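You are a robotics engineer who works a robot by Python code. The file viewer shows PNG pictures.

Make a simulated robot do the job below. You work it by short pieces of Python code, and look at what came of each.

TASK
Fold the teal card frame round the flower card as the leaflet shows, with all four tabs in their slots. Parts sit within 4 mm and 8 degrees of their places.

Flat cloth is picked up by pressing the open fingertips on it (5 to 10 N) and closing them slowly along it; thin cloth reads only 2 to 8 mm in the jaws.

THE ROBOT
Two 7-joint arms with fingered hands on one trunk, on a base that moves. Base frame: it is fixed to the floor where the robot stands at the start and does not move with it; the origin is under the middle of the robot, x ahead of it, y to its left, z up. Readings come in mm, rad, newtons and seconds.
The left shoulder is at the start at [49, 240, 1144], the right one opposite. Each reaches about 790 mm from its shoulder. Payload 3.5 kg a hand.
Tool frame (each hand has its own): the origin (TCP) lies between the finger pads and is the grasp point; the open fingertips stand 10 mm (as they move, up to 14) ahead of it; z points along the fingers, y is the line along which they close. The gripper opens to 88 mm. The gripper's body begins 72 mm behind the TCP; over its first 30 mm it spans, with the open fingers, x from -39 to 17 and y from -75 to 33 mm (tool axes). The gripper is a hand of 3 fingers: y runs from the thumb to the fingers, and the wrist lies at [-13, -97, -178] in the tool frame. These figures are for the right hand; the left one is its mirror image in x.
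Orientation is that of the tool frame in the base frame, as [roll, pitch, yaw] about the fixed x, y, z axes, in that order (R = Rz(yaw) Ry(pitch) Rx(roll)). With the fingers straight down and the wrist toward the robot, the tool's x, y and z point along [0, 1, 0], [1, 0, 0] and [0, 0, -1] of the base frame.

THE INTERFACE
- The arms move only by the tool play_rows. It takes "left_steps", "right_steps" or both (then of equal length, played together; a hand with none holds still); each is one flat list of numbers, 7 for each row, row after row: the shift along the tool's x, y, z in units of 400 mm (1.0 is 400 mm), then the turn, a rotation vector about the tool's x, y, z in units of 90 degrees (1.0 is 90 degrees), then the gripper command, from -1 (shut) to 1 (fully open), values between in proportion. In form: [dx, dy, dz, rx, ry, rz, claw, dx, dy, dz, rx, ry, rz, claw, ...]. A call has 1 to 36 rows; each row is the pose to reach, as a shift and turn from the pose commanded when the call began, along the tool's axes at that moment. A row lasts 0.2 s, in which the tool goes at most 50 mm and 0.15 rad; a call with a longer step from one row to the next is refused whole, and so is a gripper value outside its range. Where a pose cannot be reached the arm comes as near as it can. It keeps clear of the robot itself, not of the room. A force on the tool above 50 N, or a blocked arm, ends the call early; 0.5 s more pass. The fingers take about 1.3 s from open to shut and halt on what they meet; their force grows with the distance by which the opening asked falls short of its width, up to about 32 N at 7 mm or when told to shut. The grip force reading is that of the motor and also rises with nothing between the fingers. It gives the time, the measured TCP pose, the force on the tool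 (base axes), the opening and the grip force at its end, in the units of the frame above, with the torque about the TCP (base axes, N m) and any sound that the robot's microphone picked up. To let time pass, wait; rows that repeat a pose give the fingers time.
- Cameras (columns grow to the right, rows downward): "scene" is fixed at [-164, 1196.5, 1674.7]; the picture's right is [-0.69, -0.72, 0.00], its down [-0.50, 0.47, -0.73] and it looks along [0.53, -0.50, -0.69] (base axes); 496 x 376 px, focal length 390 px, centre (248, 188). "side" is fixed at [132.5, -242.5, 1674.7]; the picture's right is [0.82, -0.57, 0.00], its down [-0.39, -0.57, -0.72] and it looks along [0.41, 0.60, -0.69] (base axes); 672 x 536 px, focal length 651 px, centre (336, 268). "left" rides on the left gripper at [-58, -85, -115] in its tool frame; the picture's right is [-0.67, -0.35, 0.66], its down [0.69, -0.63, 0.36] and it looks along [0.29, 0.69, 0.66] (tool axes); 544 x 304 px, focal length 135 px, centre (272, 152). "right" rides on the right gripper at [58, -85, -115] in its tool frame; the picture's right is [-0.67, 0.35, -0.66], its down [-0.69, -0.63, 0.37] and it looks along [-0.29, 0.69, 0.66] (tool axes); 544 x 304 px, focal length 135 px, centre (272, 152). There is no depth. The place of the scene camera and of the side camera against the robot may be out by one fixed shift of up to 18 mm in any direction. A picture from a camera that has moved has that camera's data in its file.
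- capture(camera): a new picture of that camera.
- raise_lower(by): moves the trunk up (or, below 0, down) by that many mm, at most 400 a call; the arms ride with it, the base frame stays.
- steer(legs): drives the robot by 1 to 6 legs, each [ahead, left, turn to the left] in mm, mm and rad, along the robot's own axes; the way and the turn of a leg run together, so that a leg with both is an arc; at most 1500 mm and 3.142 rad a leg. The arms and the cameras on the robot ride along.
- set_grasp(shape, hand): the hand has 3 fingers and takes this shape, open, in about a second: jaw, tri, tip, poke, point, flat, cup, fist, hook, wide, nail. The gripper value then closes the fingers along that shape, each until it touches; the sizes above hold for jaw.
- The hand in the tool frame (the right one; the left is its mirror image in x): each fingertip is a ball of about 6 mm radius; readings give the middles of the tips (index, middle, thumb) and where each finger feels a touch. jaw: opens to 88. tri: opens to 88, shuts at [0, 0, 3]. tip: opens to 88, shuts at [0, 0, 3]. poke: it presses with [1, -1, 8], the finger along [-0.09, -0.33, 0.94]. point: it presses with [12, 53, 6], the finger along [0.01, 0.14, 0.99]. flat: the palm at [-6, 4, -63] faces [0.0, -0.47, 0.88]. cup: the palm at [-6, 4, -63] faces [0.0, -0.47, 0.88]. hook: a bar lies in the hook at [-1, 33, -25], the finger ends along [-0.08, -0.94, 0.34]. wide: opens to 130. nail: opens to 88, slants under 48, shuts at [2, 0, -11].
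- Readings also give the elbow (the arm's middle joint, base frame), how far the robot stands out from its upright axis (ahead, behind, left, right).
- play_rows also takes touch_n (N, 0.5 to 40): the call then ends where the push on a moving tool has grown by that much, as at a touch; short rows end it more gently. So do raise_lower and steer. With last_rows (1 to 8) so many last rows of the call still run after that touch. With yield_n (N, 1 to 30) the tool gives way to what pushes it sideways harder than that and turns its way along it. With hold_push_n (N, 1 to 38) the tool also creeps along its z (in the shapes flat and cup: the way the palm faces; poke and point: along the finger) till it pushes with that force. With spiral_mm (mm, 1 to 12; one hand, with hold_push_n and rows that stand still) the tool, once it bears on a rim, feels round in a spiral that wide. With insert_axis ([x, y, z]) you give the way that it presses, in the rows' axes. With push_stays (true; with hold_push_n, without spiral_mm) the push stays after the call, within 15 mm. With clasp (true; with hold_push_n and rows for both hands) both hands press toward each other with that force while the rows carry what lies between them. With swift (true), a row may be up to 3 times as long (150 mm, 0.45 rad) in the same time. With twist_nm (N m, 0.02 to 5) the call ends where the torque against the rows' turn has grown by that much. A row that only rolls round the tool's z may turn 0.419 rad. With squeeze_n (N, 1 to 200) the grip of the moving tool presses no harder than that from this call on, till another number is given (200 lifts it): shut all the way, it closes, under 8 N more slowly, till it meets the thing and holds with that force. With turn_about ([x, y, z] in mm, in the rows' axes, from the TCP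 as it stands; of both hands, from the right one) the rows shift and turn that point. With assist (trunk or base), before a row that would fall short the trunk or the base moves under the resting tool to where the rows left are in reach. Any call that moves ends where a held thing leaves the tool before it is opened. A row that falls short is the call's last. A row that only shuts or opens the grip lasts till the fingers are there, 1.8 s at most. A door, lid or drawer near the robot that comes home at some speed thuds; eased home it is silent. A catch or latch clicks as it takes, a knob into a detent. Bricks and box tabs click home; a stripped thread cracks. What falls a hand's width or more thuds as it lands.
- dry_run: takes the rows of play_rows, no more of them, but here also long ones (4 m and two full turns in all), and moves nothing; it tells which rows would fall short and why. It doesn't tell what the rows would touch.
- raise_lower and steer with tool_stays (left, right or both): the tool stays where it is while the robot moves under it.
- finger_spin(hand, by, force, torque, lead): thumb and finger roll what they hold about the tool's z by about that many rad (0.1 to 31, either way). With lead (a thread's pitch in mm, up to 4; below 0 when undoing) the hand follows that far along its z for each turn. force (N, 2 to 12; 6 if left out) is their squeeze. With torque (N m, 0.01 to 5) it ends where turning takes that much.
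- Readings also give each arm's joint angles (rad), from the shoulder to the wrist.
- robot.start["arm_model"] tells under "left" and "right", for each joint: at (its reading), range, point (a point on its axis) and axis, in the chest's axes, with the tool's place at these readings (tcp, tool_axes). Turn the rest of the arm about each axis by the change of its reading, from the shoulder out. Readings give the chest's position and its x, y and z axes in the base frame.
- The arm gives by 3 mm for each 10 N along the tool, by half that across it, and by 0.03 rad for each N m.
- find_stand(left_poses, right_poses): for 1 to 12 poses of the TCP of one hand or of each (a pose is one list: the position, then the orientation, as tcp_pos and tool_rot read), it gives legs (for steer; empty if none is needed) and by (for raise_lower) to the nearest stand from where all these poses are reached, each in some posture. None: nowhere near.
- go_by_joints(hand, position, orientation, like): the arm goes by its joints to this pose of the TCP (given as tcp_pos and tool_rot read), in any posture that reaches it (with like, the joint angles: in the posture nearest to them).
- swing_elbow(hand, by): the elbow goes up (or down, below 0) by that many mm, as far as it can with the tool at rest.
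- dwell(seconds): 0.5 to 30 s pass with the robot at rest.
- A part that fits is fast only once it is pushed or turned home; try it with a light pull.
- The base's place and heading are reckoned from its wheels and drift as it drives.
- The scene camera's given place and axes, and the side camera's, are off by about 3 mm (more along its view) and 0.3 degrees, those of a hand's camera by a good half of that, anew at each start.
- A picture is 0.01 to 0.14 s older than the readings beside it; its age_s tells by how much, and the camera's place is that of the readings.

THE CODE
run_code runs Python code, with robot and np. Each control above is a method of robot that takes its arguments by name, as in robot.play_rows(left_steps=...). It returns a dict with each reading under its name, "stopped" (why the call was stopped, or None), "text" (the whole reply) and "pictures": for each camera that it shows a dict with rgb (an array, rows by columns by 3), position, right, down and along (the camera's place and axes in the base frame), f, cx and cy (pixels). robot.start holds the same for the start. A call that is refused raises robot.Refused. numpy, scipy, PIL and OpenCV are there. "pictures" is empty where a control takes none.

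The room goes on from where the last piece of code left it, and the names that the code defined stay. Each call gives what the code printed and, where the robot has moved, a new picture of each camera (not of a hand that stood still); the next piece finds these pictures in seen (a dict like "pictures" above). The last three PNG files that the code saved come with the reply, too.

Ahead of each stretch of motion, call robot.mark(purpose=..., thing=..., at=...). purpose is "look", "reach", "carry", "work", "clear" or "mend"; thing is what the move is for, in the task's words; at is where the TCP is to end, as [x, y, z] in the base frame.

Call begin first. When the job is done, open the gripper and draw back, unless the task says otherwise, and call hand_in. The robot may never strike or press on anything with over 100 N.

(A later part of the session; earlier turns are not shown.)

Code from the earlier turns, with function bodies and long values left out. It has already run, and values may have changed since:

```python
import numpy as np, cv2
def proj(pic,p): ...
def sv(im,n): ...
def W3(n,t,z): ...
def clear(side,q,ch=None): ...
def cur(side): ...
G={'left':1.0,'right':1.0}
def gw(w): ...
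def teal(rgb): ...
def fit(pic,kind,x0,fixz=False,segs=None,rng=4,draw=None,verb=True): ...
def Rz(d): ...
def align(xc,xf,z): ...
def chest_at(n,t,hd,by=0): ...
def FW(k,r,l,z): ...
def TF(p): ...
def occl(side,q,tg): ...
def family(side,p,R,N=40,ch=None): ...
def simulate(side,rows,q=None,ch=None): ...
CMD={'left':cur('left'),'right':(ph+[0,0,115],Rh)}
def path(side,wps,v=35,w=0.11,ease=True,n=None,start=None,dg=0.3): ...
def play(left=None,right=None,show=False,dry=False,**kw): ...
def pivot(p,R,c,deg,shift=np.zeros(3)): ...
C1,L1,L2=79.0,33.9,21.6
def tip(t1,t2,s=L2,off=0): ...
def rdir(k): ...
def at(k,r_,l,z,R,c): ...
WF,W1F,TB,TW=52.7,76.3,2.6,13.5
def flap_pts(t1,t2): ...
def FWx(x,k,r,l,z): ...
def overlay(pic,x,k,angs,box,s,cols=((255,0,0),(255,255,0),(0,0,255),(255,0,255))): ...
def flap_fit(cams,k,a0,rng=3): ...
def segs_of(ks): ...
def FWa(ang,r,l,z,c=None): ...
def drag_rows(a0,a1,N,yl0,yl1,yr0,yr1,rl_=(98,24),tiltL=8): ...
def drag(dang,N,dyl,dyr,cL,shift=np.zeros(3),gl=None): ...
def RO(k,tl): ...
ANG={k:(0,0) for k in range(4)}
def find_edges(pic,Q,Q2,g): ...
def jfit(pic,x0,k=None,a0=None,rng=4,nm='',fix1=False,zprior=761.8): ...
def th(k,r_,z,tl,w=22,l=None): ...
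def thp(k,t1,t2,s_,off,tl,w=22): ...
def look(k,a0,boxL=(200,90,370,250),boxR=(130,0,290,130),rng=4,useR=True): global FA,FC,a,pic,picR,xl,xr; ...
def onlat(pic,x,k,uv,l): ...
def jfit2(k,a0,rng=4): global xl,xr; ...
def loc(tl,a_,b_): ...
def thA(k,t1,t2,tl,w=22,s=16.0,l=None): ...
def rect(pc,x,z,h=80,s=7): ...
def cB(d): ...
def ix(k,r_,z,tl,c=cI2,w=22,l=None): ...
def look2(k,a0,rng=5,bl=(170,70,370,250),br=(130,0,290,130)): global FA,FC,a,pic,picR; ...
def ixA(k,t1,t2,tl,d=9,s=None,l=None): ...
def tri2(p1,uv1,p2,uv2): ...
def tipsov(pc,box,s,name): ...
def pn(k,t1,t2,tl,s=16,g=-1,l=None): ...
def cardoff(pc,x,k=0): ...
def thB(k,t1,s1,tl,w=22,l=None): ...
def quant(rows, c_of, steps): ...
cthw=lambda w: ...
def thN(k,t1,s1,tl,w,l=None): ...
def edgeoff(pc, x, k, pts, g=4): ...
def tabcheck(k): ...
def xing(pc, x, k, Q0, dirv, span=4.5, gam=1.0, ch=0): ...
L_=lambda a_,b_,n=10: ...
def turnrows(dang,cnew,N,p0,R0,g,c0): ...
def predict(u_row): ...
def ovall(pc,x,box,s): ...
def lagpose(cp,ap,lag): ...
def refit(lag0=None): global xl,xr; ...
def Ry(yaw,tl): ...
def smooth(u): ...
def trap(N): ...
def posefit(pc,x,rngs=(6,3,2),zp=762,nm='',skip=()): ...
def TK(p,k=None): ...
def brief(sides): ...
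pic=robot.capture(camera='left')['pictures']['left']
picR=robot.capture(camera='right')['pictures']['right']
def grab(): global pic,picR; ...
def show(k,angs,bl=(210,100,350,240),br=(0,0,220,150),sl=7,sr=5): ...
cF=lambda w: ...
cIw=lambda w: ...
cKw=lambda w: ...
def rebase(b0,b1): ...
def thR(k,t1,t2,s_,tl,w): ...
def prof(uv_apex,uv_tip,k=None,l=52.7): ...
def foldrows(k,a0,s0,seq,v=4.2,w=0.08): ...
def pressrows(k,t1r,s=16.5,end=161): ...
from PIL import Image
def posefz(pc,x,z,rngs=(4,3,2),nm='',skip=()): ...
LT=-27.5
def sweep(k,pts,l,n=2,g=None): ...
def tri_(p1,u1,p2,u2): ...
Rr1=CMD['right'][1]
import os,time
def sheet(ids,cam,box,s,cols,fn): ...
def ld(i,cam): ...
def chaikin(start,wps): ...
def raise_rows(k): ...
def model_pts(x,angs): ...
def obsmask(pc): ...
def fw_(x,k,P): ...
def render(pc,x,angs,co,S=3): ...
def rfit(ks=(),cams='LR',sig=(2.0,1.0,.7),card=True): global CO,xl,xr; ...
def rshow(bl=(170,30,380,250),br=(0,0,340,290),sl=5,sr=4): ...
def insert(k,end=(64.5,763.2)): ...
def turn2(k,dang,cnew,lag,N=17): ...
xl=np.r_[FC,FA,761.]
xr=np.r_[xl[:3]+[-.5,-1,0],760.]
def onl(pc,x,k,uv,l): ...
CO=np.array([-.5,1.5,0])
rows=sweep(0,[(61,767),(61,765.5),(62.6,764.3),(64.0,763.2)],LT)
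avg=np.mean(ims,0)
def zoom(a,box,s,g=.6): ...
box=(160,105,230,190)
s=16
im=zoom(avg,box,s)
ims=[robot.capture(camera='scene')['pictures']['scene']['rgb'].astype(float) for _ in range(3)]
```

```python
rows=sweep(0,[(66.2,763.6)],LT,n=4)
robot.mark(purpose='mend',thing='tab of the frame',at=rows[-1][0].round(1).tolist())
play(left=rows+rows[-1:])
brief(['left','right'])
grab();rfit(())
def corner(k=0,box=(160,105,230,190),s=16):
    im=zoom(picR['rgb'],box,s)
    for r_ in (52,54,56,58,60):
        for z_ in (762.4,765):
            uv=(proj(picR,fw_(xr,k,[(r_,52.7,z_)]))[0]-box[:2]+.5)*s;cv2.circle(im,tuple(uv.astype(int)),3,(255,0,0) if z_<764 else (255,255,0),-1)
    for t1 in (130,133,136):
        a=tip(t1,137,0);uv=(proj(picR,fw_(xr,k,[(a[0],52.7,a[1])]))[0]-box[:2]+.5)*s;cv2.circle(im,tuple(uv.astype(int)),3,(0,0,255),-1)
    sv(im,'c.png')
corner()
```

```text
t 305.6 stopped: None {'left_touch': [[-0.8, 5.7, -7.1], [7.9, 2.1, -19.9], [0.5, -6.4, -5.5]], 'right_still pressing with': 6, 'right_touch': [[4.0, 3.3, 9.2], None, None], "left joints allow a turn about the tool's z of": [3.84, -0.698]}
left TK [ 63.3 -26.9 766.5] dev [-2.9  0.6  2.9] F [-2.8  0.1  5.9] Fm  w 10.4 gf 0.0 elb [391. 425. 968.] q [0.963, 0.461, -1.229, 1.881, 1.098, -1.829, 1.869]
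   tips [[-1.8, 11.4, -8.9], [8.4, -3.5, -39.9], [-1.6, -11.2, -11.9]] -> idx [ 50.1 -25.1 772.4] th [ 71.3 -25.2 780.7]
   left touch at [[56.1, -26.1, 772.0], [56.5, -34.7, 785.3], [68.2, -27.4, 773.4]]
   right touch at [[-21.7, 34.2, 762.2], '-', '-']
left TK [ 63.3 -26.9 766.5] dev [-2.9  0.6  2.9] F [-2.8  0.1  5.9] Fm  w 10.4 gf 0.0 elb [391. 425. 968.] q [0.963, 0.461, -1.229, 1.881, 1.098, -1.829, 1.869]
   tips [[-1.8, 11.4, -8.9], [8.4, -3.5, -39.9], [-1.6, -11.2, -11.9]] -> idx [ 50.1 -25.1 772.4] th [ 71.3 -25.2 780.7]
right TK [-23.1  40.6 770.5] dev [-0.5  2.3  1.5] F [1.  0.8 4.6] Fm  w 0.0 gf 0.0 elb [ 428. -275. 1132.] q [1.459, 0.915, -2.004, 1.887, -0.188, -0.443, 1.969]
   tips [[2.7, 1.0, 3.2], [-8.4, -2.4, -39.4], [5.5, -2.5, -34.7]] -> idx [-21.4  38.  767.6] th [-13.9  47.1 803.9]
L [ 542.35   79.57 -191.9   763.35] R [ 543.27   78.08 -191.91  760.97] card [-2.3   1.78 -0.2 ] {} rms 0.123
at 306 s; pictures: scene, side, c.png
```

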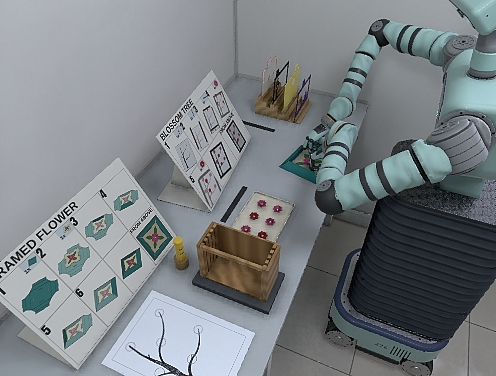

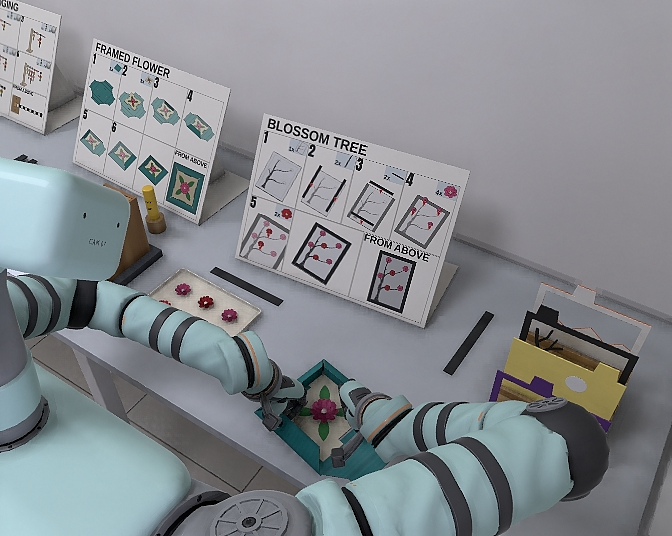

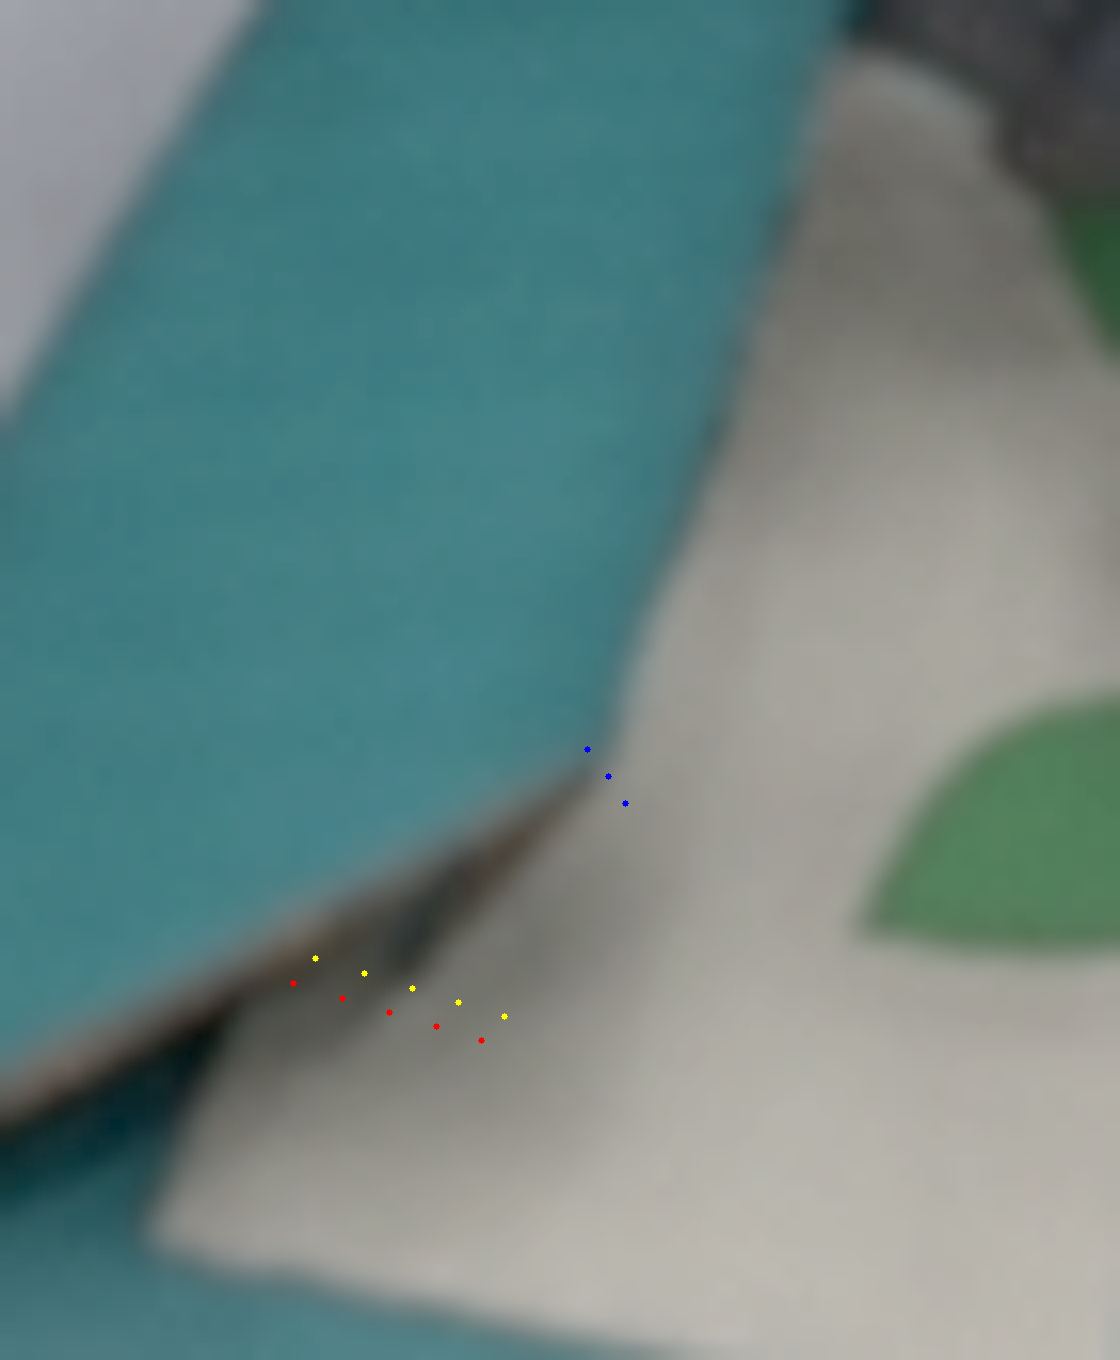

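```python
fs=os.listdir('pics');ids=sorted({f[:3] for f in fs if f.endswith('right.png')});print(ids[-75:])
save=(pic,picR,xl.copy(),xr.copy(),CO.copy(),dict(ANG))
def old(i,x,angs,co,k,box):
    global picR,xr,CO
    picR=ld(i,'right');xr=np.array(x,float);CO=np.array(co,float);ANG.update(angs);rfit((),cams='R');corner(k,box,12);return np.array(Image.open('c.png'))
A_=old('490',[544.6,70.6,-5.9,761],{0:(108,117),1:(0,0),2:(135,137),3:(0,0)},[-.9,.5,1.9],2,(145,125,215,210))
pic,picR,xl,xr,CO,a_=save;ANG.update(a_)
corner(0,(160,105,230,190),12);B_=np.array(Image.open('c.png'))
sv(np.hstack([A_,B_]),'c.png')
```

```text
['435', '440', '441', '444', '445', '446', '449', '450', '454', '455', '458', '459', '461', '464', '465', '468', '469', '472', '473', '477', '478', '481', '482', '485', '486', '489', '490', '494', '495', '498', '499', '502', '503', '505', '508', '509', '513', '514', '517', '520', '521', '524', '525', '528', '529', '532', '533', '537', '538', '541', '542', '545', '546', '549', '550', '553', '554', '557', '558', '563', '564', '567', '568', '573', '574', '578', '579', '582', '583', '584', '585', '586', '587', '593', '594']
L [542.35  79.57  -6.33 762.  ] R [544.53  71.52  -6.03 760.33] card [-0.03  0.79  2.23] {} rms 0.111
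at 306 s; pictures: c.png
```

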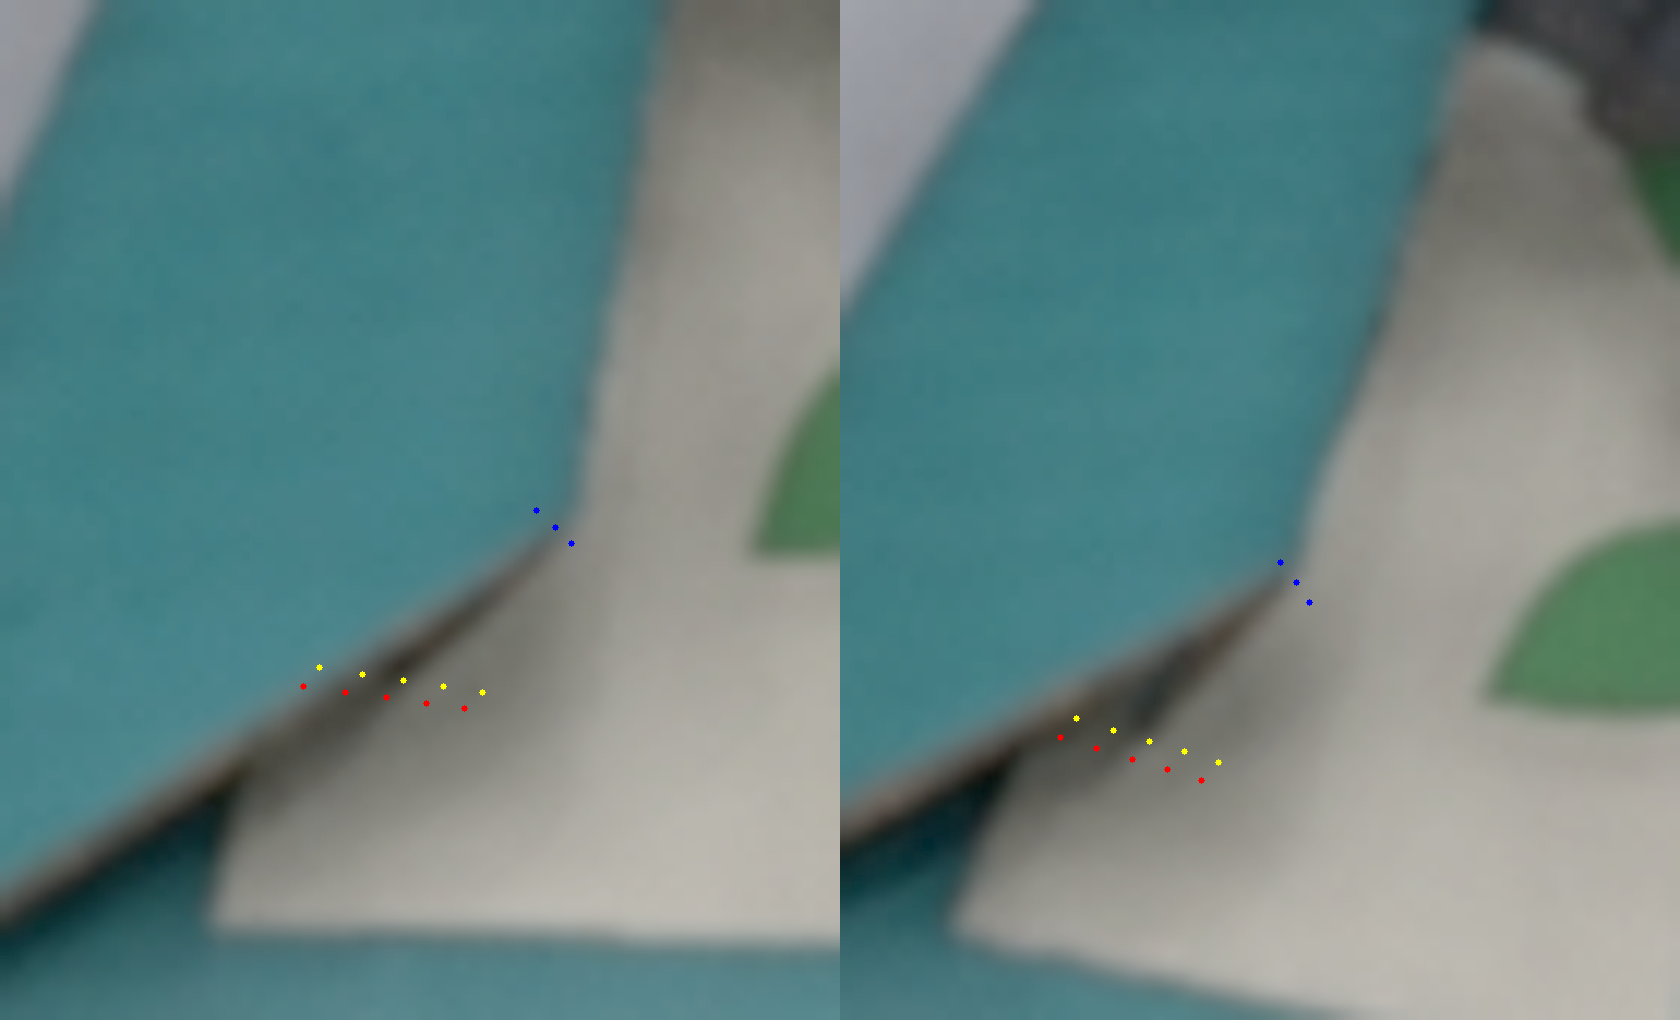

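```python
rows=sweep(0,[(67.7,763.4)],LT,n=3)
robot.mark(purpose='mend',thing='tab of the frame',at=rows[-1][0].round(1).tolist())
play(left=rows+rows[-1:])
brief(['left','right'])
grab();rfit(());corner(0,(160,105,230,190),12)
```

```text
t 306.9 stopped: None {'left_touch': [[-1.2, 6.1, -7.1], [7.9, 1.7, -21.4], None], 'right_still pressing with': 6, 'right_touch': [[3.6, 3.5, 8.6], None, None], "left joints allow a turn about the tool's z of": [3.84, -0.698]}
left TK [ 65.2 -27.  766.5] dev [-2.5  0.5  3.1] F [-4.1 -0.8  7.2] Fm  w 10.4 gf 0.1 elb [392. 426. 968.] q [0.962, 0.459, -1.23, 1.885, 1.096, -1.833, 1.873]
   tips [[-2.4, 11.1, -11.0], [8.1, -4.2, -40.6], [-2.4, -12.9, -11.0]] -> idx [ 51.8 -24.5 774.5] th [ 75.1 -24.5 780.3]
   left touch at [[57.6, -25.7, 771.9], [58.5, -34.8, 786.9], '-']
   right touch at [[-21.5, 34.3, 763.1], '-', '-']
left TK [ 65.2 -27.  766.5] dev [-2.5  0.5  3.1] F [-4.1 -0.8  7.2] Fm  w 10.4 gf 0.1 elb [392. 426. 968.] q [0.962, 0.459, -1.23, 1.885, 1.096, -1.833, 1.873]
   tips [[-2.4, 11.1, -11.0], [8.1, -4.2, -40.6], [-2.4, -12.9, -11.0]] -> idx [ 51.8 -24.5 774.5] th [ 75.1 -24.5 780.3]
right TK [-22.6  40.6 770.8] dev [-0.   2.3  1.8] F [2.8 0.8 7.7] Fm  w 0.0 gf 0.0 elb [ 428. -275. 1132.] q [1.459, 0.913, -2.004, 1.887, -0.188, -0.443, 1.969]
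   tips [[2.7, 1.0, 3.2], [-8.4, -2.4, -39.4], [4.7, -1.5, -35.2]] -> idx [-20.8  38.  767.9] th [-14.5  46.7 804.9]
L [ 541.86   80.42 -191.17  762.08] R [ 541.02   79.85 -191.18  760.28] card [-2.7   1.95 -0.36] {} rms 0.13
at 307 s; pictures: scene, side, c.png
```

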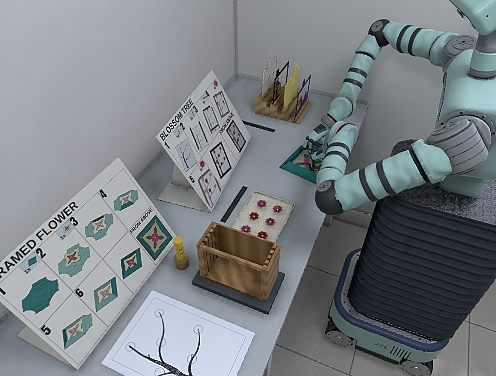

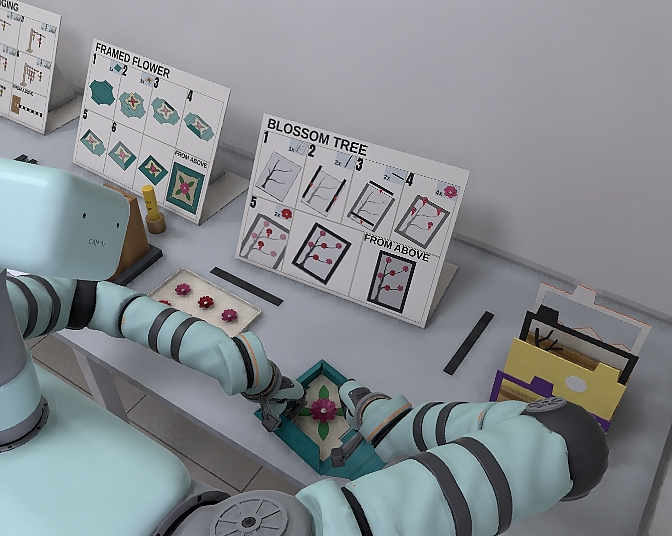

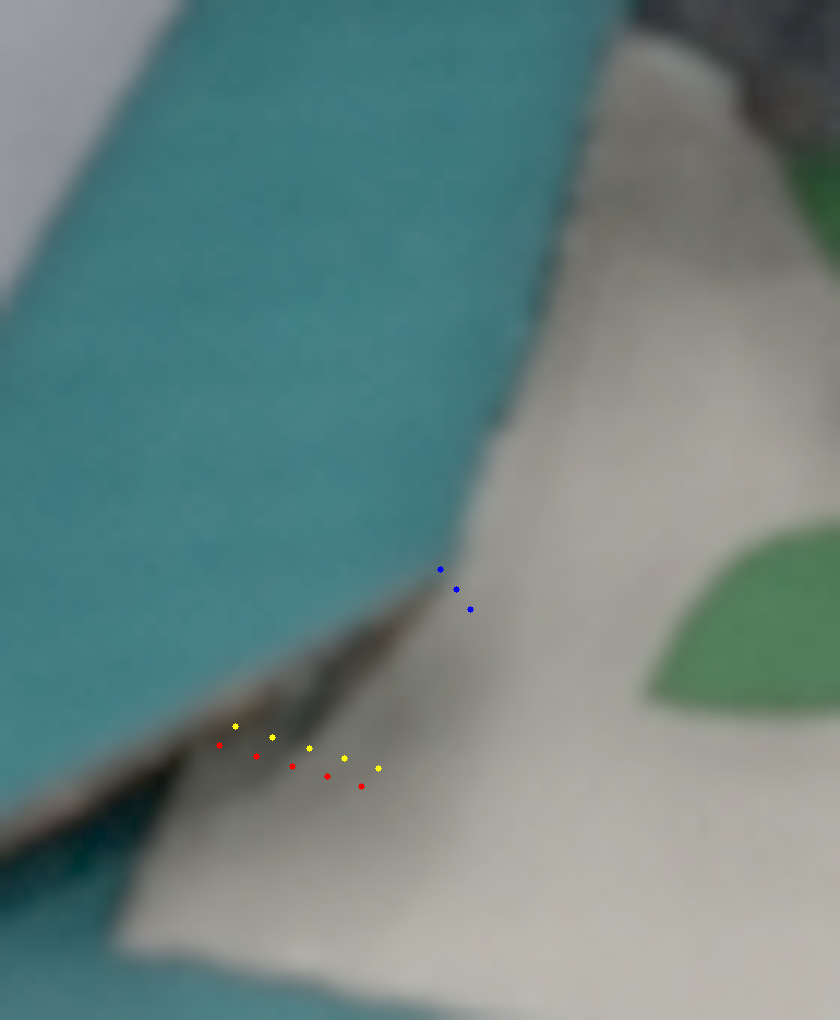

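```python
FC=np.array([541.3,80.2]);FA=-191.2
print(TK(CMD['left'][0]),TK(cur('left')[0]))
rows=sweep(0,[(64.3,763.2),(64.0,761.6)],LT,n=3)
robot.mark(purpose='mend',thing='tab of the frame',at=rows[-1][0].round(1).tolist())
play(left=rows+rows[-1:])
brief(['left','right'])
grab();rfit(());corner(0,(160,105,230,190),12)
```

```text
[ 67.24 -27.74 763.4 ] [ 64.8  -27.16 766.5 ]
t 308.9 stopped: None {'left_touch': [None, [8.2, 0.8, -19.9], [1.8, -7.8, -5.5]], 'right_still pressing with': 6, 'right_touch': [[2.7, 7.1, 9.1], None, None], "left joints allow a turn about the tool's z of": [3.84, -0.698], 'heard': 'click'}
left TK [ 64.6 -26.  765.3] dev [0.6 1.5 3.7] F [3.6 0.9 9.6] Fm  w 11.5 gf 0.0 elb [389. 426. 966.] q [0.96, 0.456, -1.23, 1.878, 1.094, -1.831, 1.876]
   tips [[-2.4, 11.1, -11.0], [7.2, -2.1, -39.1], [-1.7, -13.0, -10.5]] -> idx [ 51.2 -23.5 773.3] th [ 74.7 -24.3 778.6]
   left touch at ['-', [59.1, -34.2, 784.4], [70.9, -27.8, 772.5]]
   right touch at [[-23.5, 32.1, 763.3], '-', '-']
left TK [ 64.6 -26.  765.3] dev [0.6 1.5 3.7] F [3.6 0.9 9.6] Fm  w 11.5 gf 0.0 elb [389. 426. 966.] q [0.96, 0.456, -1.23, 1.878, 1.094, -1.831, 1.876]
   tips [[-2.4, 11.1, -11.0], [7.2, -2.1, -39.1], [-1.7, -13.0, -10.5]] -> idx [ 51.2 -23.5 773.3] th [ 74.7 -24.3 778.6]
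right TK [-22.1  41.2 770.7] dev [0.2 2.  1.7] F [-0.5 -0.6  5.6] Fm  w 0.0 gf 0.1 elb [ 428. -273. 1127.] q [1.456, 0.913, -2.0, 1.883, -0.188, -0.445, 1.967]
   tips [[1.4, 3.9, 3.2], [-8.4, -2.4, -39.4], [4.7, -1.5, -35.2]] -> idx [-22.8  36.6 768.4] th [-13.8  47.2 804.7]
L [ 541.18   82.35 -189.94  760.18] R [ 539.68   80.74 -189.93  761.23] card [-3.58  1.14 -0.23] {} rms 0.106
at 309 s; pictures: scene, side, c.png
```

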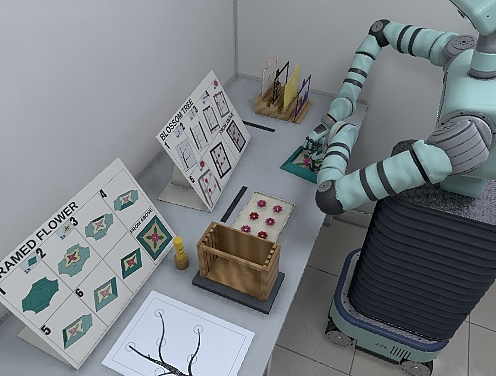

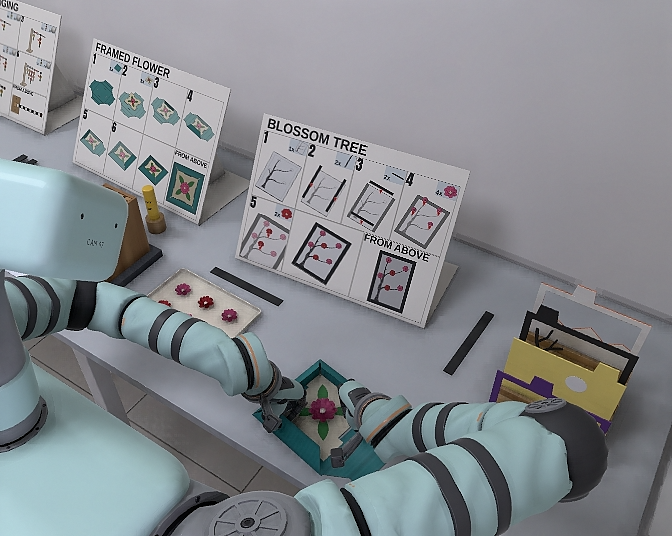

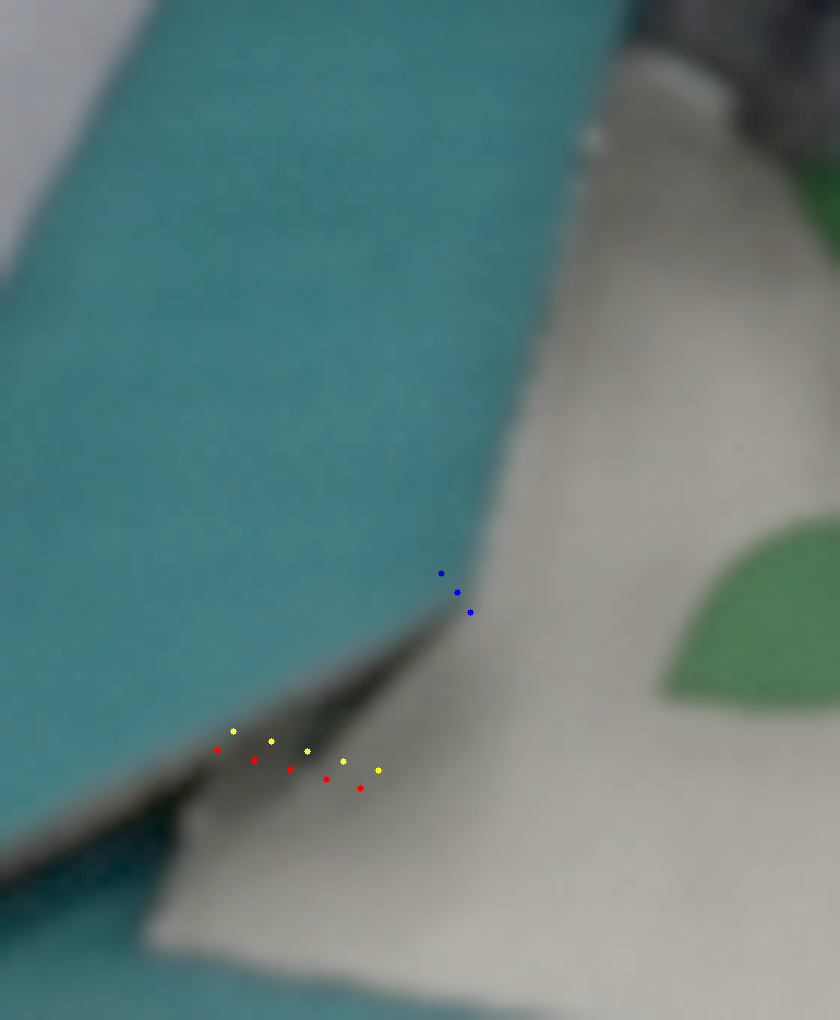

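```python
done=[0,2,3];FC=np.array([540.6,82.0]);FA=-189.95
e,tr=turn2(0,-83,(539,76),10,N=16)
p,R=cur('right');CMD['right']=(p.copy(),Rr1)
pr1=p+np.array([0,0,24.]);pr2=W3(FC[0]+22,FC[1]-56,803)
right=[(p+[0,0,3],Rr1,1),(p+[0,0,12],Rr1,1),(pr1,Rr1,1),(pr1+(pr2-pr1)*.4,Rr1,1)]+[(pr1+(pr2-pr1)*min(1,.75+.25*i),Rr1,1) for i in range(len(tr))]
left=e+e[-1:]*2+tr
sim=simulate('left',left);print(max(e_ for q,e_ in sim),sim[-1][0].round(2),clear('left',sim[-1][0]))
robot.mark(purpose='work',thing='card frame',at=left[-1][0].round(1).tolist())
play(left=left,right=right,squeeze_n=6)
FC=np.array([539.,76.]);FA=-272.95
brief(['left','right'])
grab();xl=np.r_[FC,FA,761.];xr=np.r_[FC,FA,761.];ANG.update({0:(135,137),2:(135,137),3:(135,137)});rfit((),sig=(4,3,2,1,.7));rshow()
```

```text
0.04981662516588945 [ 1.17  0.48 -1.21  1.32  1.82 -1.32 -0.48] [403, 243, 201, 296]
t 313.3 stopped: None {'left_touch': [[-4.4, 4.7, -5.8], None, [1.3, -7.5, -5.0]], "left joints allow a turn about the tool's z of": [1.047, -2.618], "right joints allow a turn about the tool's z of": [1.571, -4.887]}
left TK [-20.2 -58.6 770. ] dev [-0.9  0.9  3.5] F [ 2.2 -0.1  4.2] Fm  w 7.5 gf 5.5 elb [ 428.  417. 1020.] q [1.166, 0.48, -1.19, 1.344, 1.806, -1.339, -0.456]
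   tips [[-2.7, 8.3, -10.0], [8.2, -1.8, -48.5], [-3.0, -12.0, -11.8]] -> idx [-16.9 -48.3 777.7] th [-17.6 -67.6 784.3]
right TK [-31.1  50.7 799.5] dev [ 0.2 -0.7 -3.5] F [-0.5  0.   0.3] Fm  w 0.0 gf 0.0 elb [ 427. -278. 1157.] q [1.545, 0.976, -2.026, 1.941, -0.133, -0.405, 1.936]
   tips [[2.1, 0.6, 3.4], [-8.4, -2.4, -39.4], [4.7, -1.5, -35.2]] -> idx [-29.9  48.6 796.3] th [-22.9  56.4 833.6]
   left touch at [[-15.5, -52.9, 774.5], '-', [-21.8, -64.6, 776.6]]
left TK [ 61.8 -28.5 770. ] dev [-1.  -0.8  3.5] F [0.4 2.2 4.2] Fm  w 7.5 gf 5.5 elb [ 428.  417. 1020.] q [1.166, 0.48, -1.19, 1.344, 1.806, -1.339, -0.456]
   tips [[-2.7, 8.3, -10.0], [8.2, -1.8, -48.5], [-3.0, -12.0, -11.8]] -> idx [ 52.  -24.  777.7] th [ 71.  -27.  784.3]
right TK [-48.  -26.  799.5] dev [ 0.7  0.1 -3.5] F [-0.1 -0.5  0.3] Fm  w 0.0 gf 0.0 elb [ 427. -278. 1157.] q [1.545, 0.976, -2.026, 1.941, -0.133, -0.405, 1.936]
   tips [[2.1, 0.6, 3.4], [-8.4, -2.4, -39.4], [4.7, -1.5, -35.2]] -> idx [-45.8 -25.  796.3] th [-52.7 -17.2 833.6]
L [ 532.18   78.45 -279.64  761.05] R [ 532.07   79.96 -279.68  760.65] card [-3.55  0.75  0.16] {} rms 0.109
at 313 s; pictures: scene, right, left, side, a.png, b.png
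```

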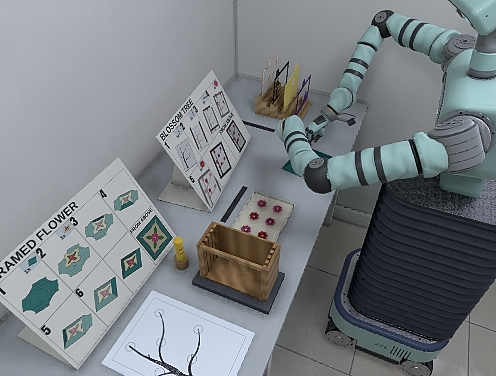

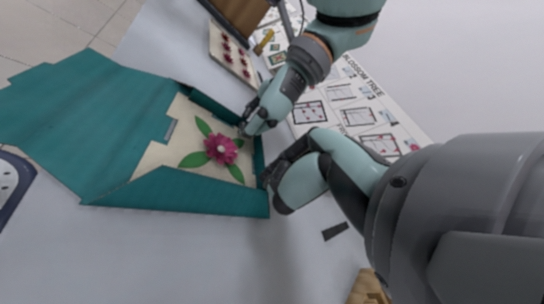

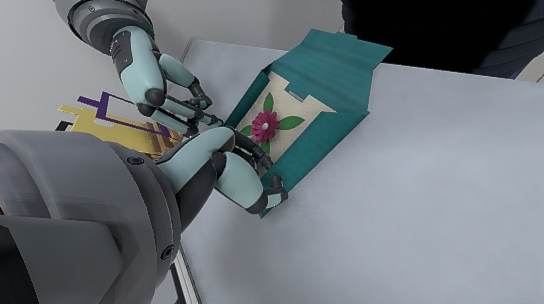

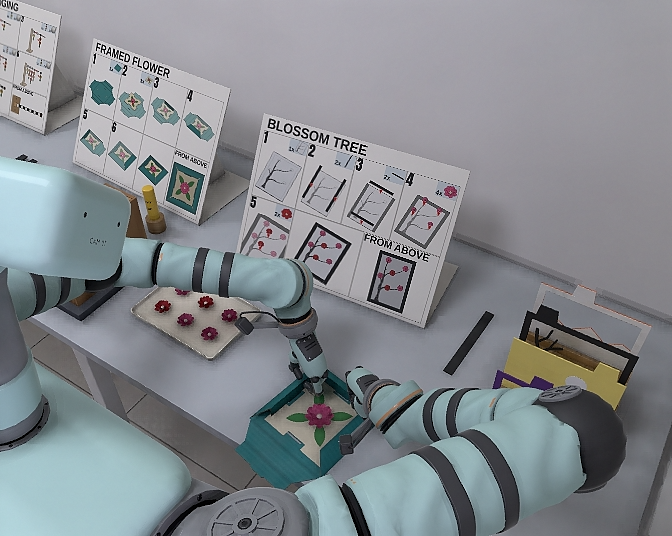

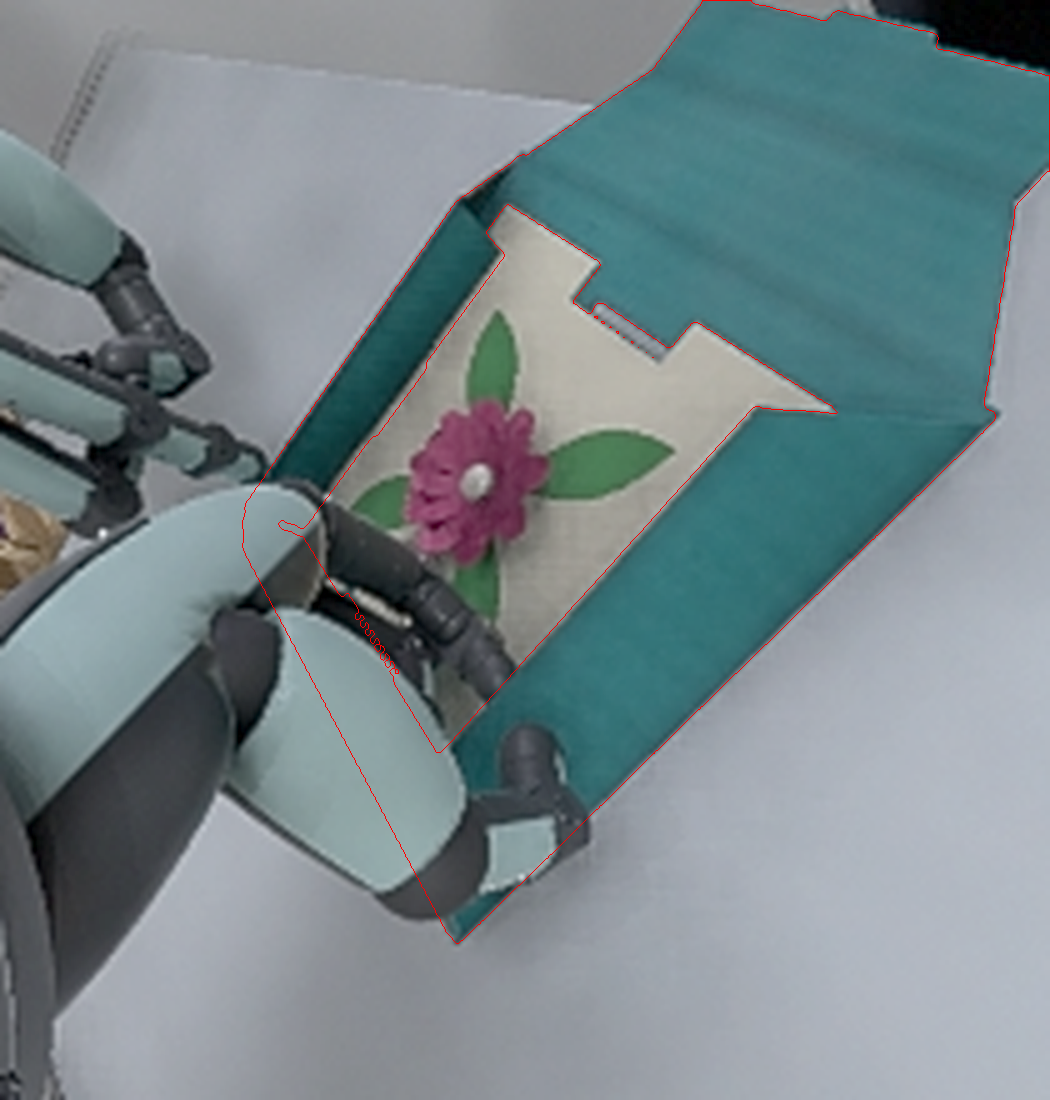

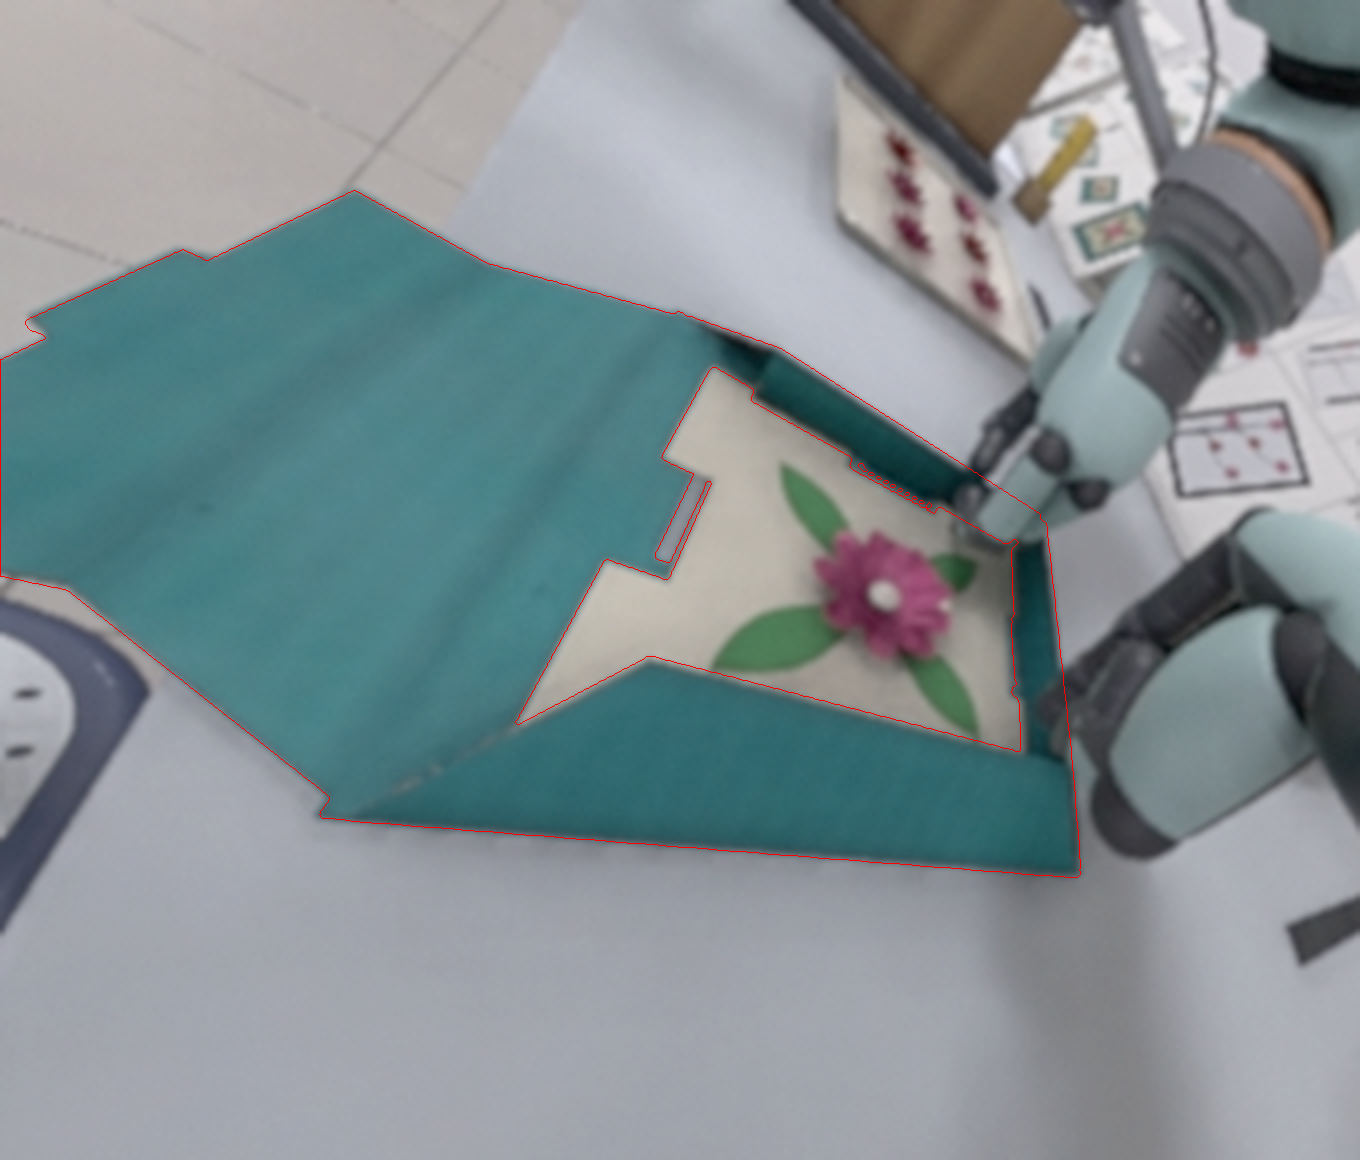

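```python
FC=np.array([532.1,79.2]);FA=-279.66+360;xl[2]+=360;xr[2]+=360;K=1;LAT=0
p0,R0=CMD['left']
up=[(p0+[0,0,2.5],R0,gw(15)),(p0+[0,0,3.5],R0,gw(22)),(p0+[0,0,9.],R0,gw(22)),(p0+[0,0,18.],R0,gw(22))]
G0=G['left'];G['left']=gw(22)
wps=[(p0+[0,0,32.],R0,gw(22)),th(.2,100,822,8,28,l=-15),th(.58,135,812,-7,40,l=-4),th(.93,154,785,-20,45),th(1,154,772,-22,45),th(1,152,762,-22,45)]
left=up+path('left',chaikin(up[-1],wps),v=18,w=0.135,start=up[-1][:2]);G['left']=G0
pt=FW(1,-28,17,767)-Rr1@np.array([3.5,3.5,9.])
p,R=cur('right');pr0=p.copy();CMD['right']=(pr0,Rr1);N=len(left)
rr=path('right',chaikin((pr0,Rr1,1),[(np.r_[pt[:2],pr0[2]],Rr1,1),(pt,Rr1,1)]),n=10)
right=[(pr0,Rr1,1)]*(N-11)+rr+rr[-1:]
C0=CMD['left'];CMD['left']=left[-1][:2];G['left']=gw(45);rr2=raise_rows(1);CMD['left']=C0;G['left']=G0
play(left=(left+rr2)[:36],dry=True)
play(left=left[::2]+rr2,dry=True)
```

```text
every row is in reach
every row is in reach
at 313 s; pictures: scene, side
```

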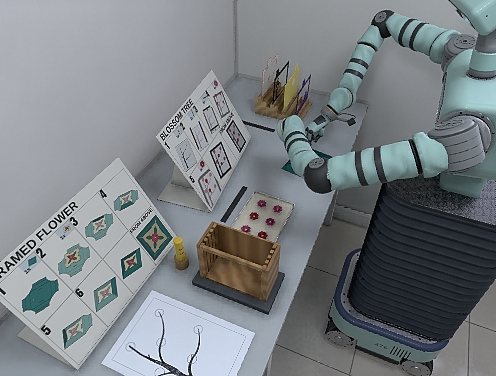

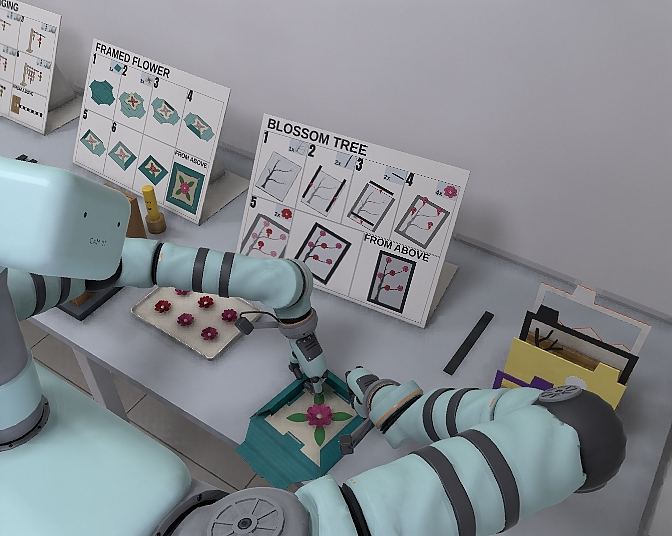

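```python
robot.mark(purpose='reach',thing='flap of the frame',at=left[-1][0].round(1).tolist())
play(left=left,right=right)
brief(['left','right'])
grab();rfit((),sig=(4,3,2,1,.7));rshow()
```

```text
t 317.9 stopped: None {"left joints allow a turn about the tool's z of": [2.443, -0.349], "right joints allow a turn about the tool's z of": [2.269, -5.061]}
left TK [121.6  -0.1 763.7] dev [0.5 1.4 1.8] F [-0.5 -0.1 -1. ] Fm  w 44.1 gf 0.0 elb [168. 407. 848.] q [0.171, 0.265, -1.176, 2.063, -0.318, -1.564, 1.552]
   tips [[0.2, 27.4, -10.5], [8.3, -3.7, -40.6], [-0.4, -28.4, -10.6]] -> idx [100.1  -0.3 783.7] th [151.9   0.3 762.8]
right TK [-29.4  23.  775.9] dev [-0.7 -0.3  0.8] F [-0.7  0.3 -0.8] Fm  w 0.0 gf 0.1 elb [ 437. -260. 1133.] q [1.494, 0.873, -2.014, 1.885, -0.131, -0.471, 1.969]
   tips [[2.1, 0.6, 3.4], [-8.4, -2.4, -39.4], [4.7, -1.5, -35.2]] -> idx [-28.1  20.9 772.7] th [-21.1  28.7 810. ]
left TK [121.6  -0.1 763.7] dev [0.5 1.4 1.8] F [-0.5 -0.1 -1. ] Fm  w 44.1 gf 0.0 elb [168. 407. 848.] q [0.171, 0.265, -1.176, 2.063, -0.318, -1.564, 1.552]
   tips [[0.2, 27.4, -10.5], [8.3, -3.7, -40.6], [-0.4, -28.4, -10.6]] -> idx [100.1  -0.3 783.7] th [151.9   0.3 762.8]
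right TK [-29.4  23.  775.9] dev [-0.7 -0.3  0.8] F [-0.7  0.3 -0.8] Fm  w 0.0 gf 0.1 elb [ 437. -260. 1133.] q [1.494, 0.873, -2.014, 1.885, -0.131, -0.471, 1.969]
   tips [[2.1, 0.6, 3.4], [-8.4, -2.4, -39.4], [4.7, -1.5, -35.2]] -> idx [-28.1  20.9 772.7] th [-21.1  28.7 810. ]
L [532.85  83.95  78.61 762.31] R [531.38  83.08  78.71 760.2 ] card [-3.47  0.65  0.06] {} rms 0.123
at 318 s; pictures: scene, right, left, side, a.png, b.png
```

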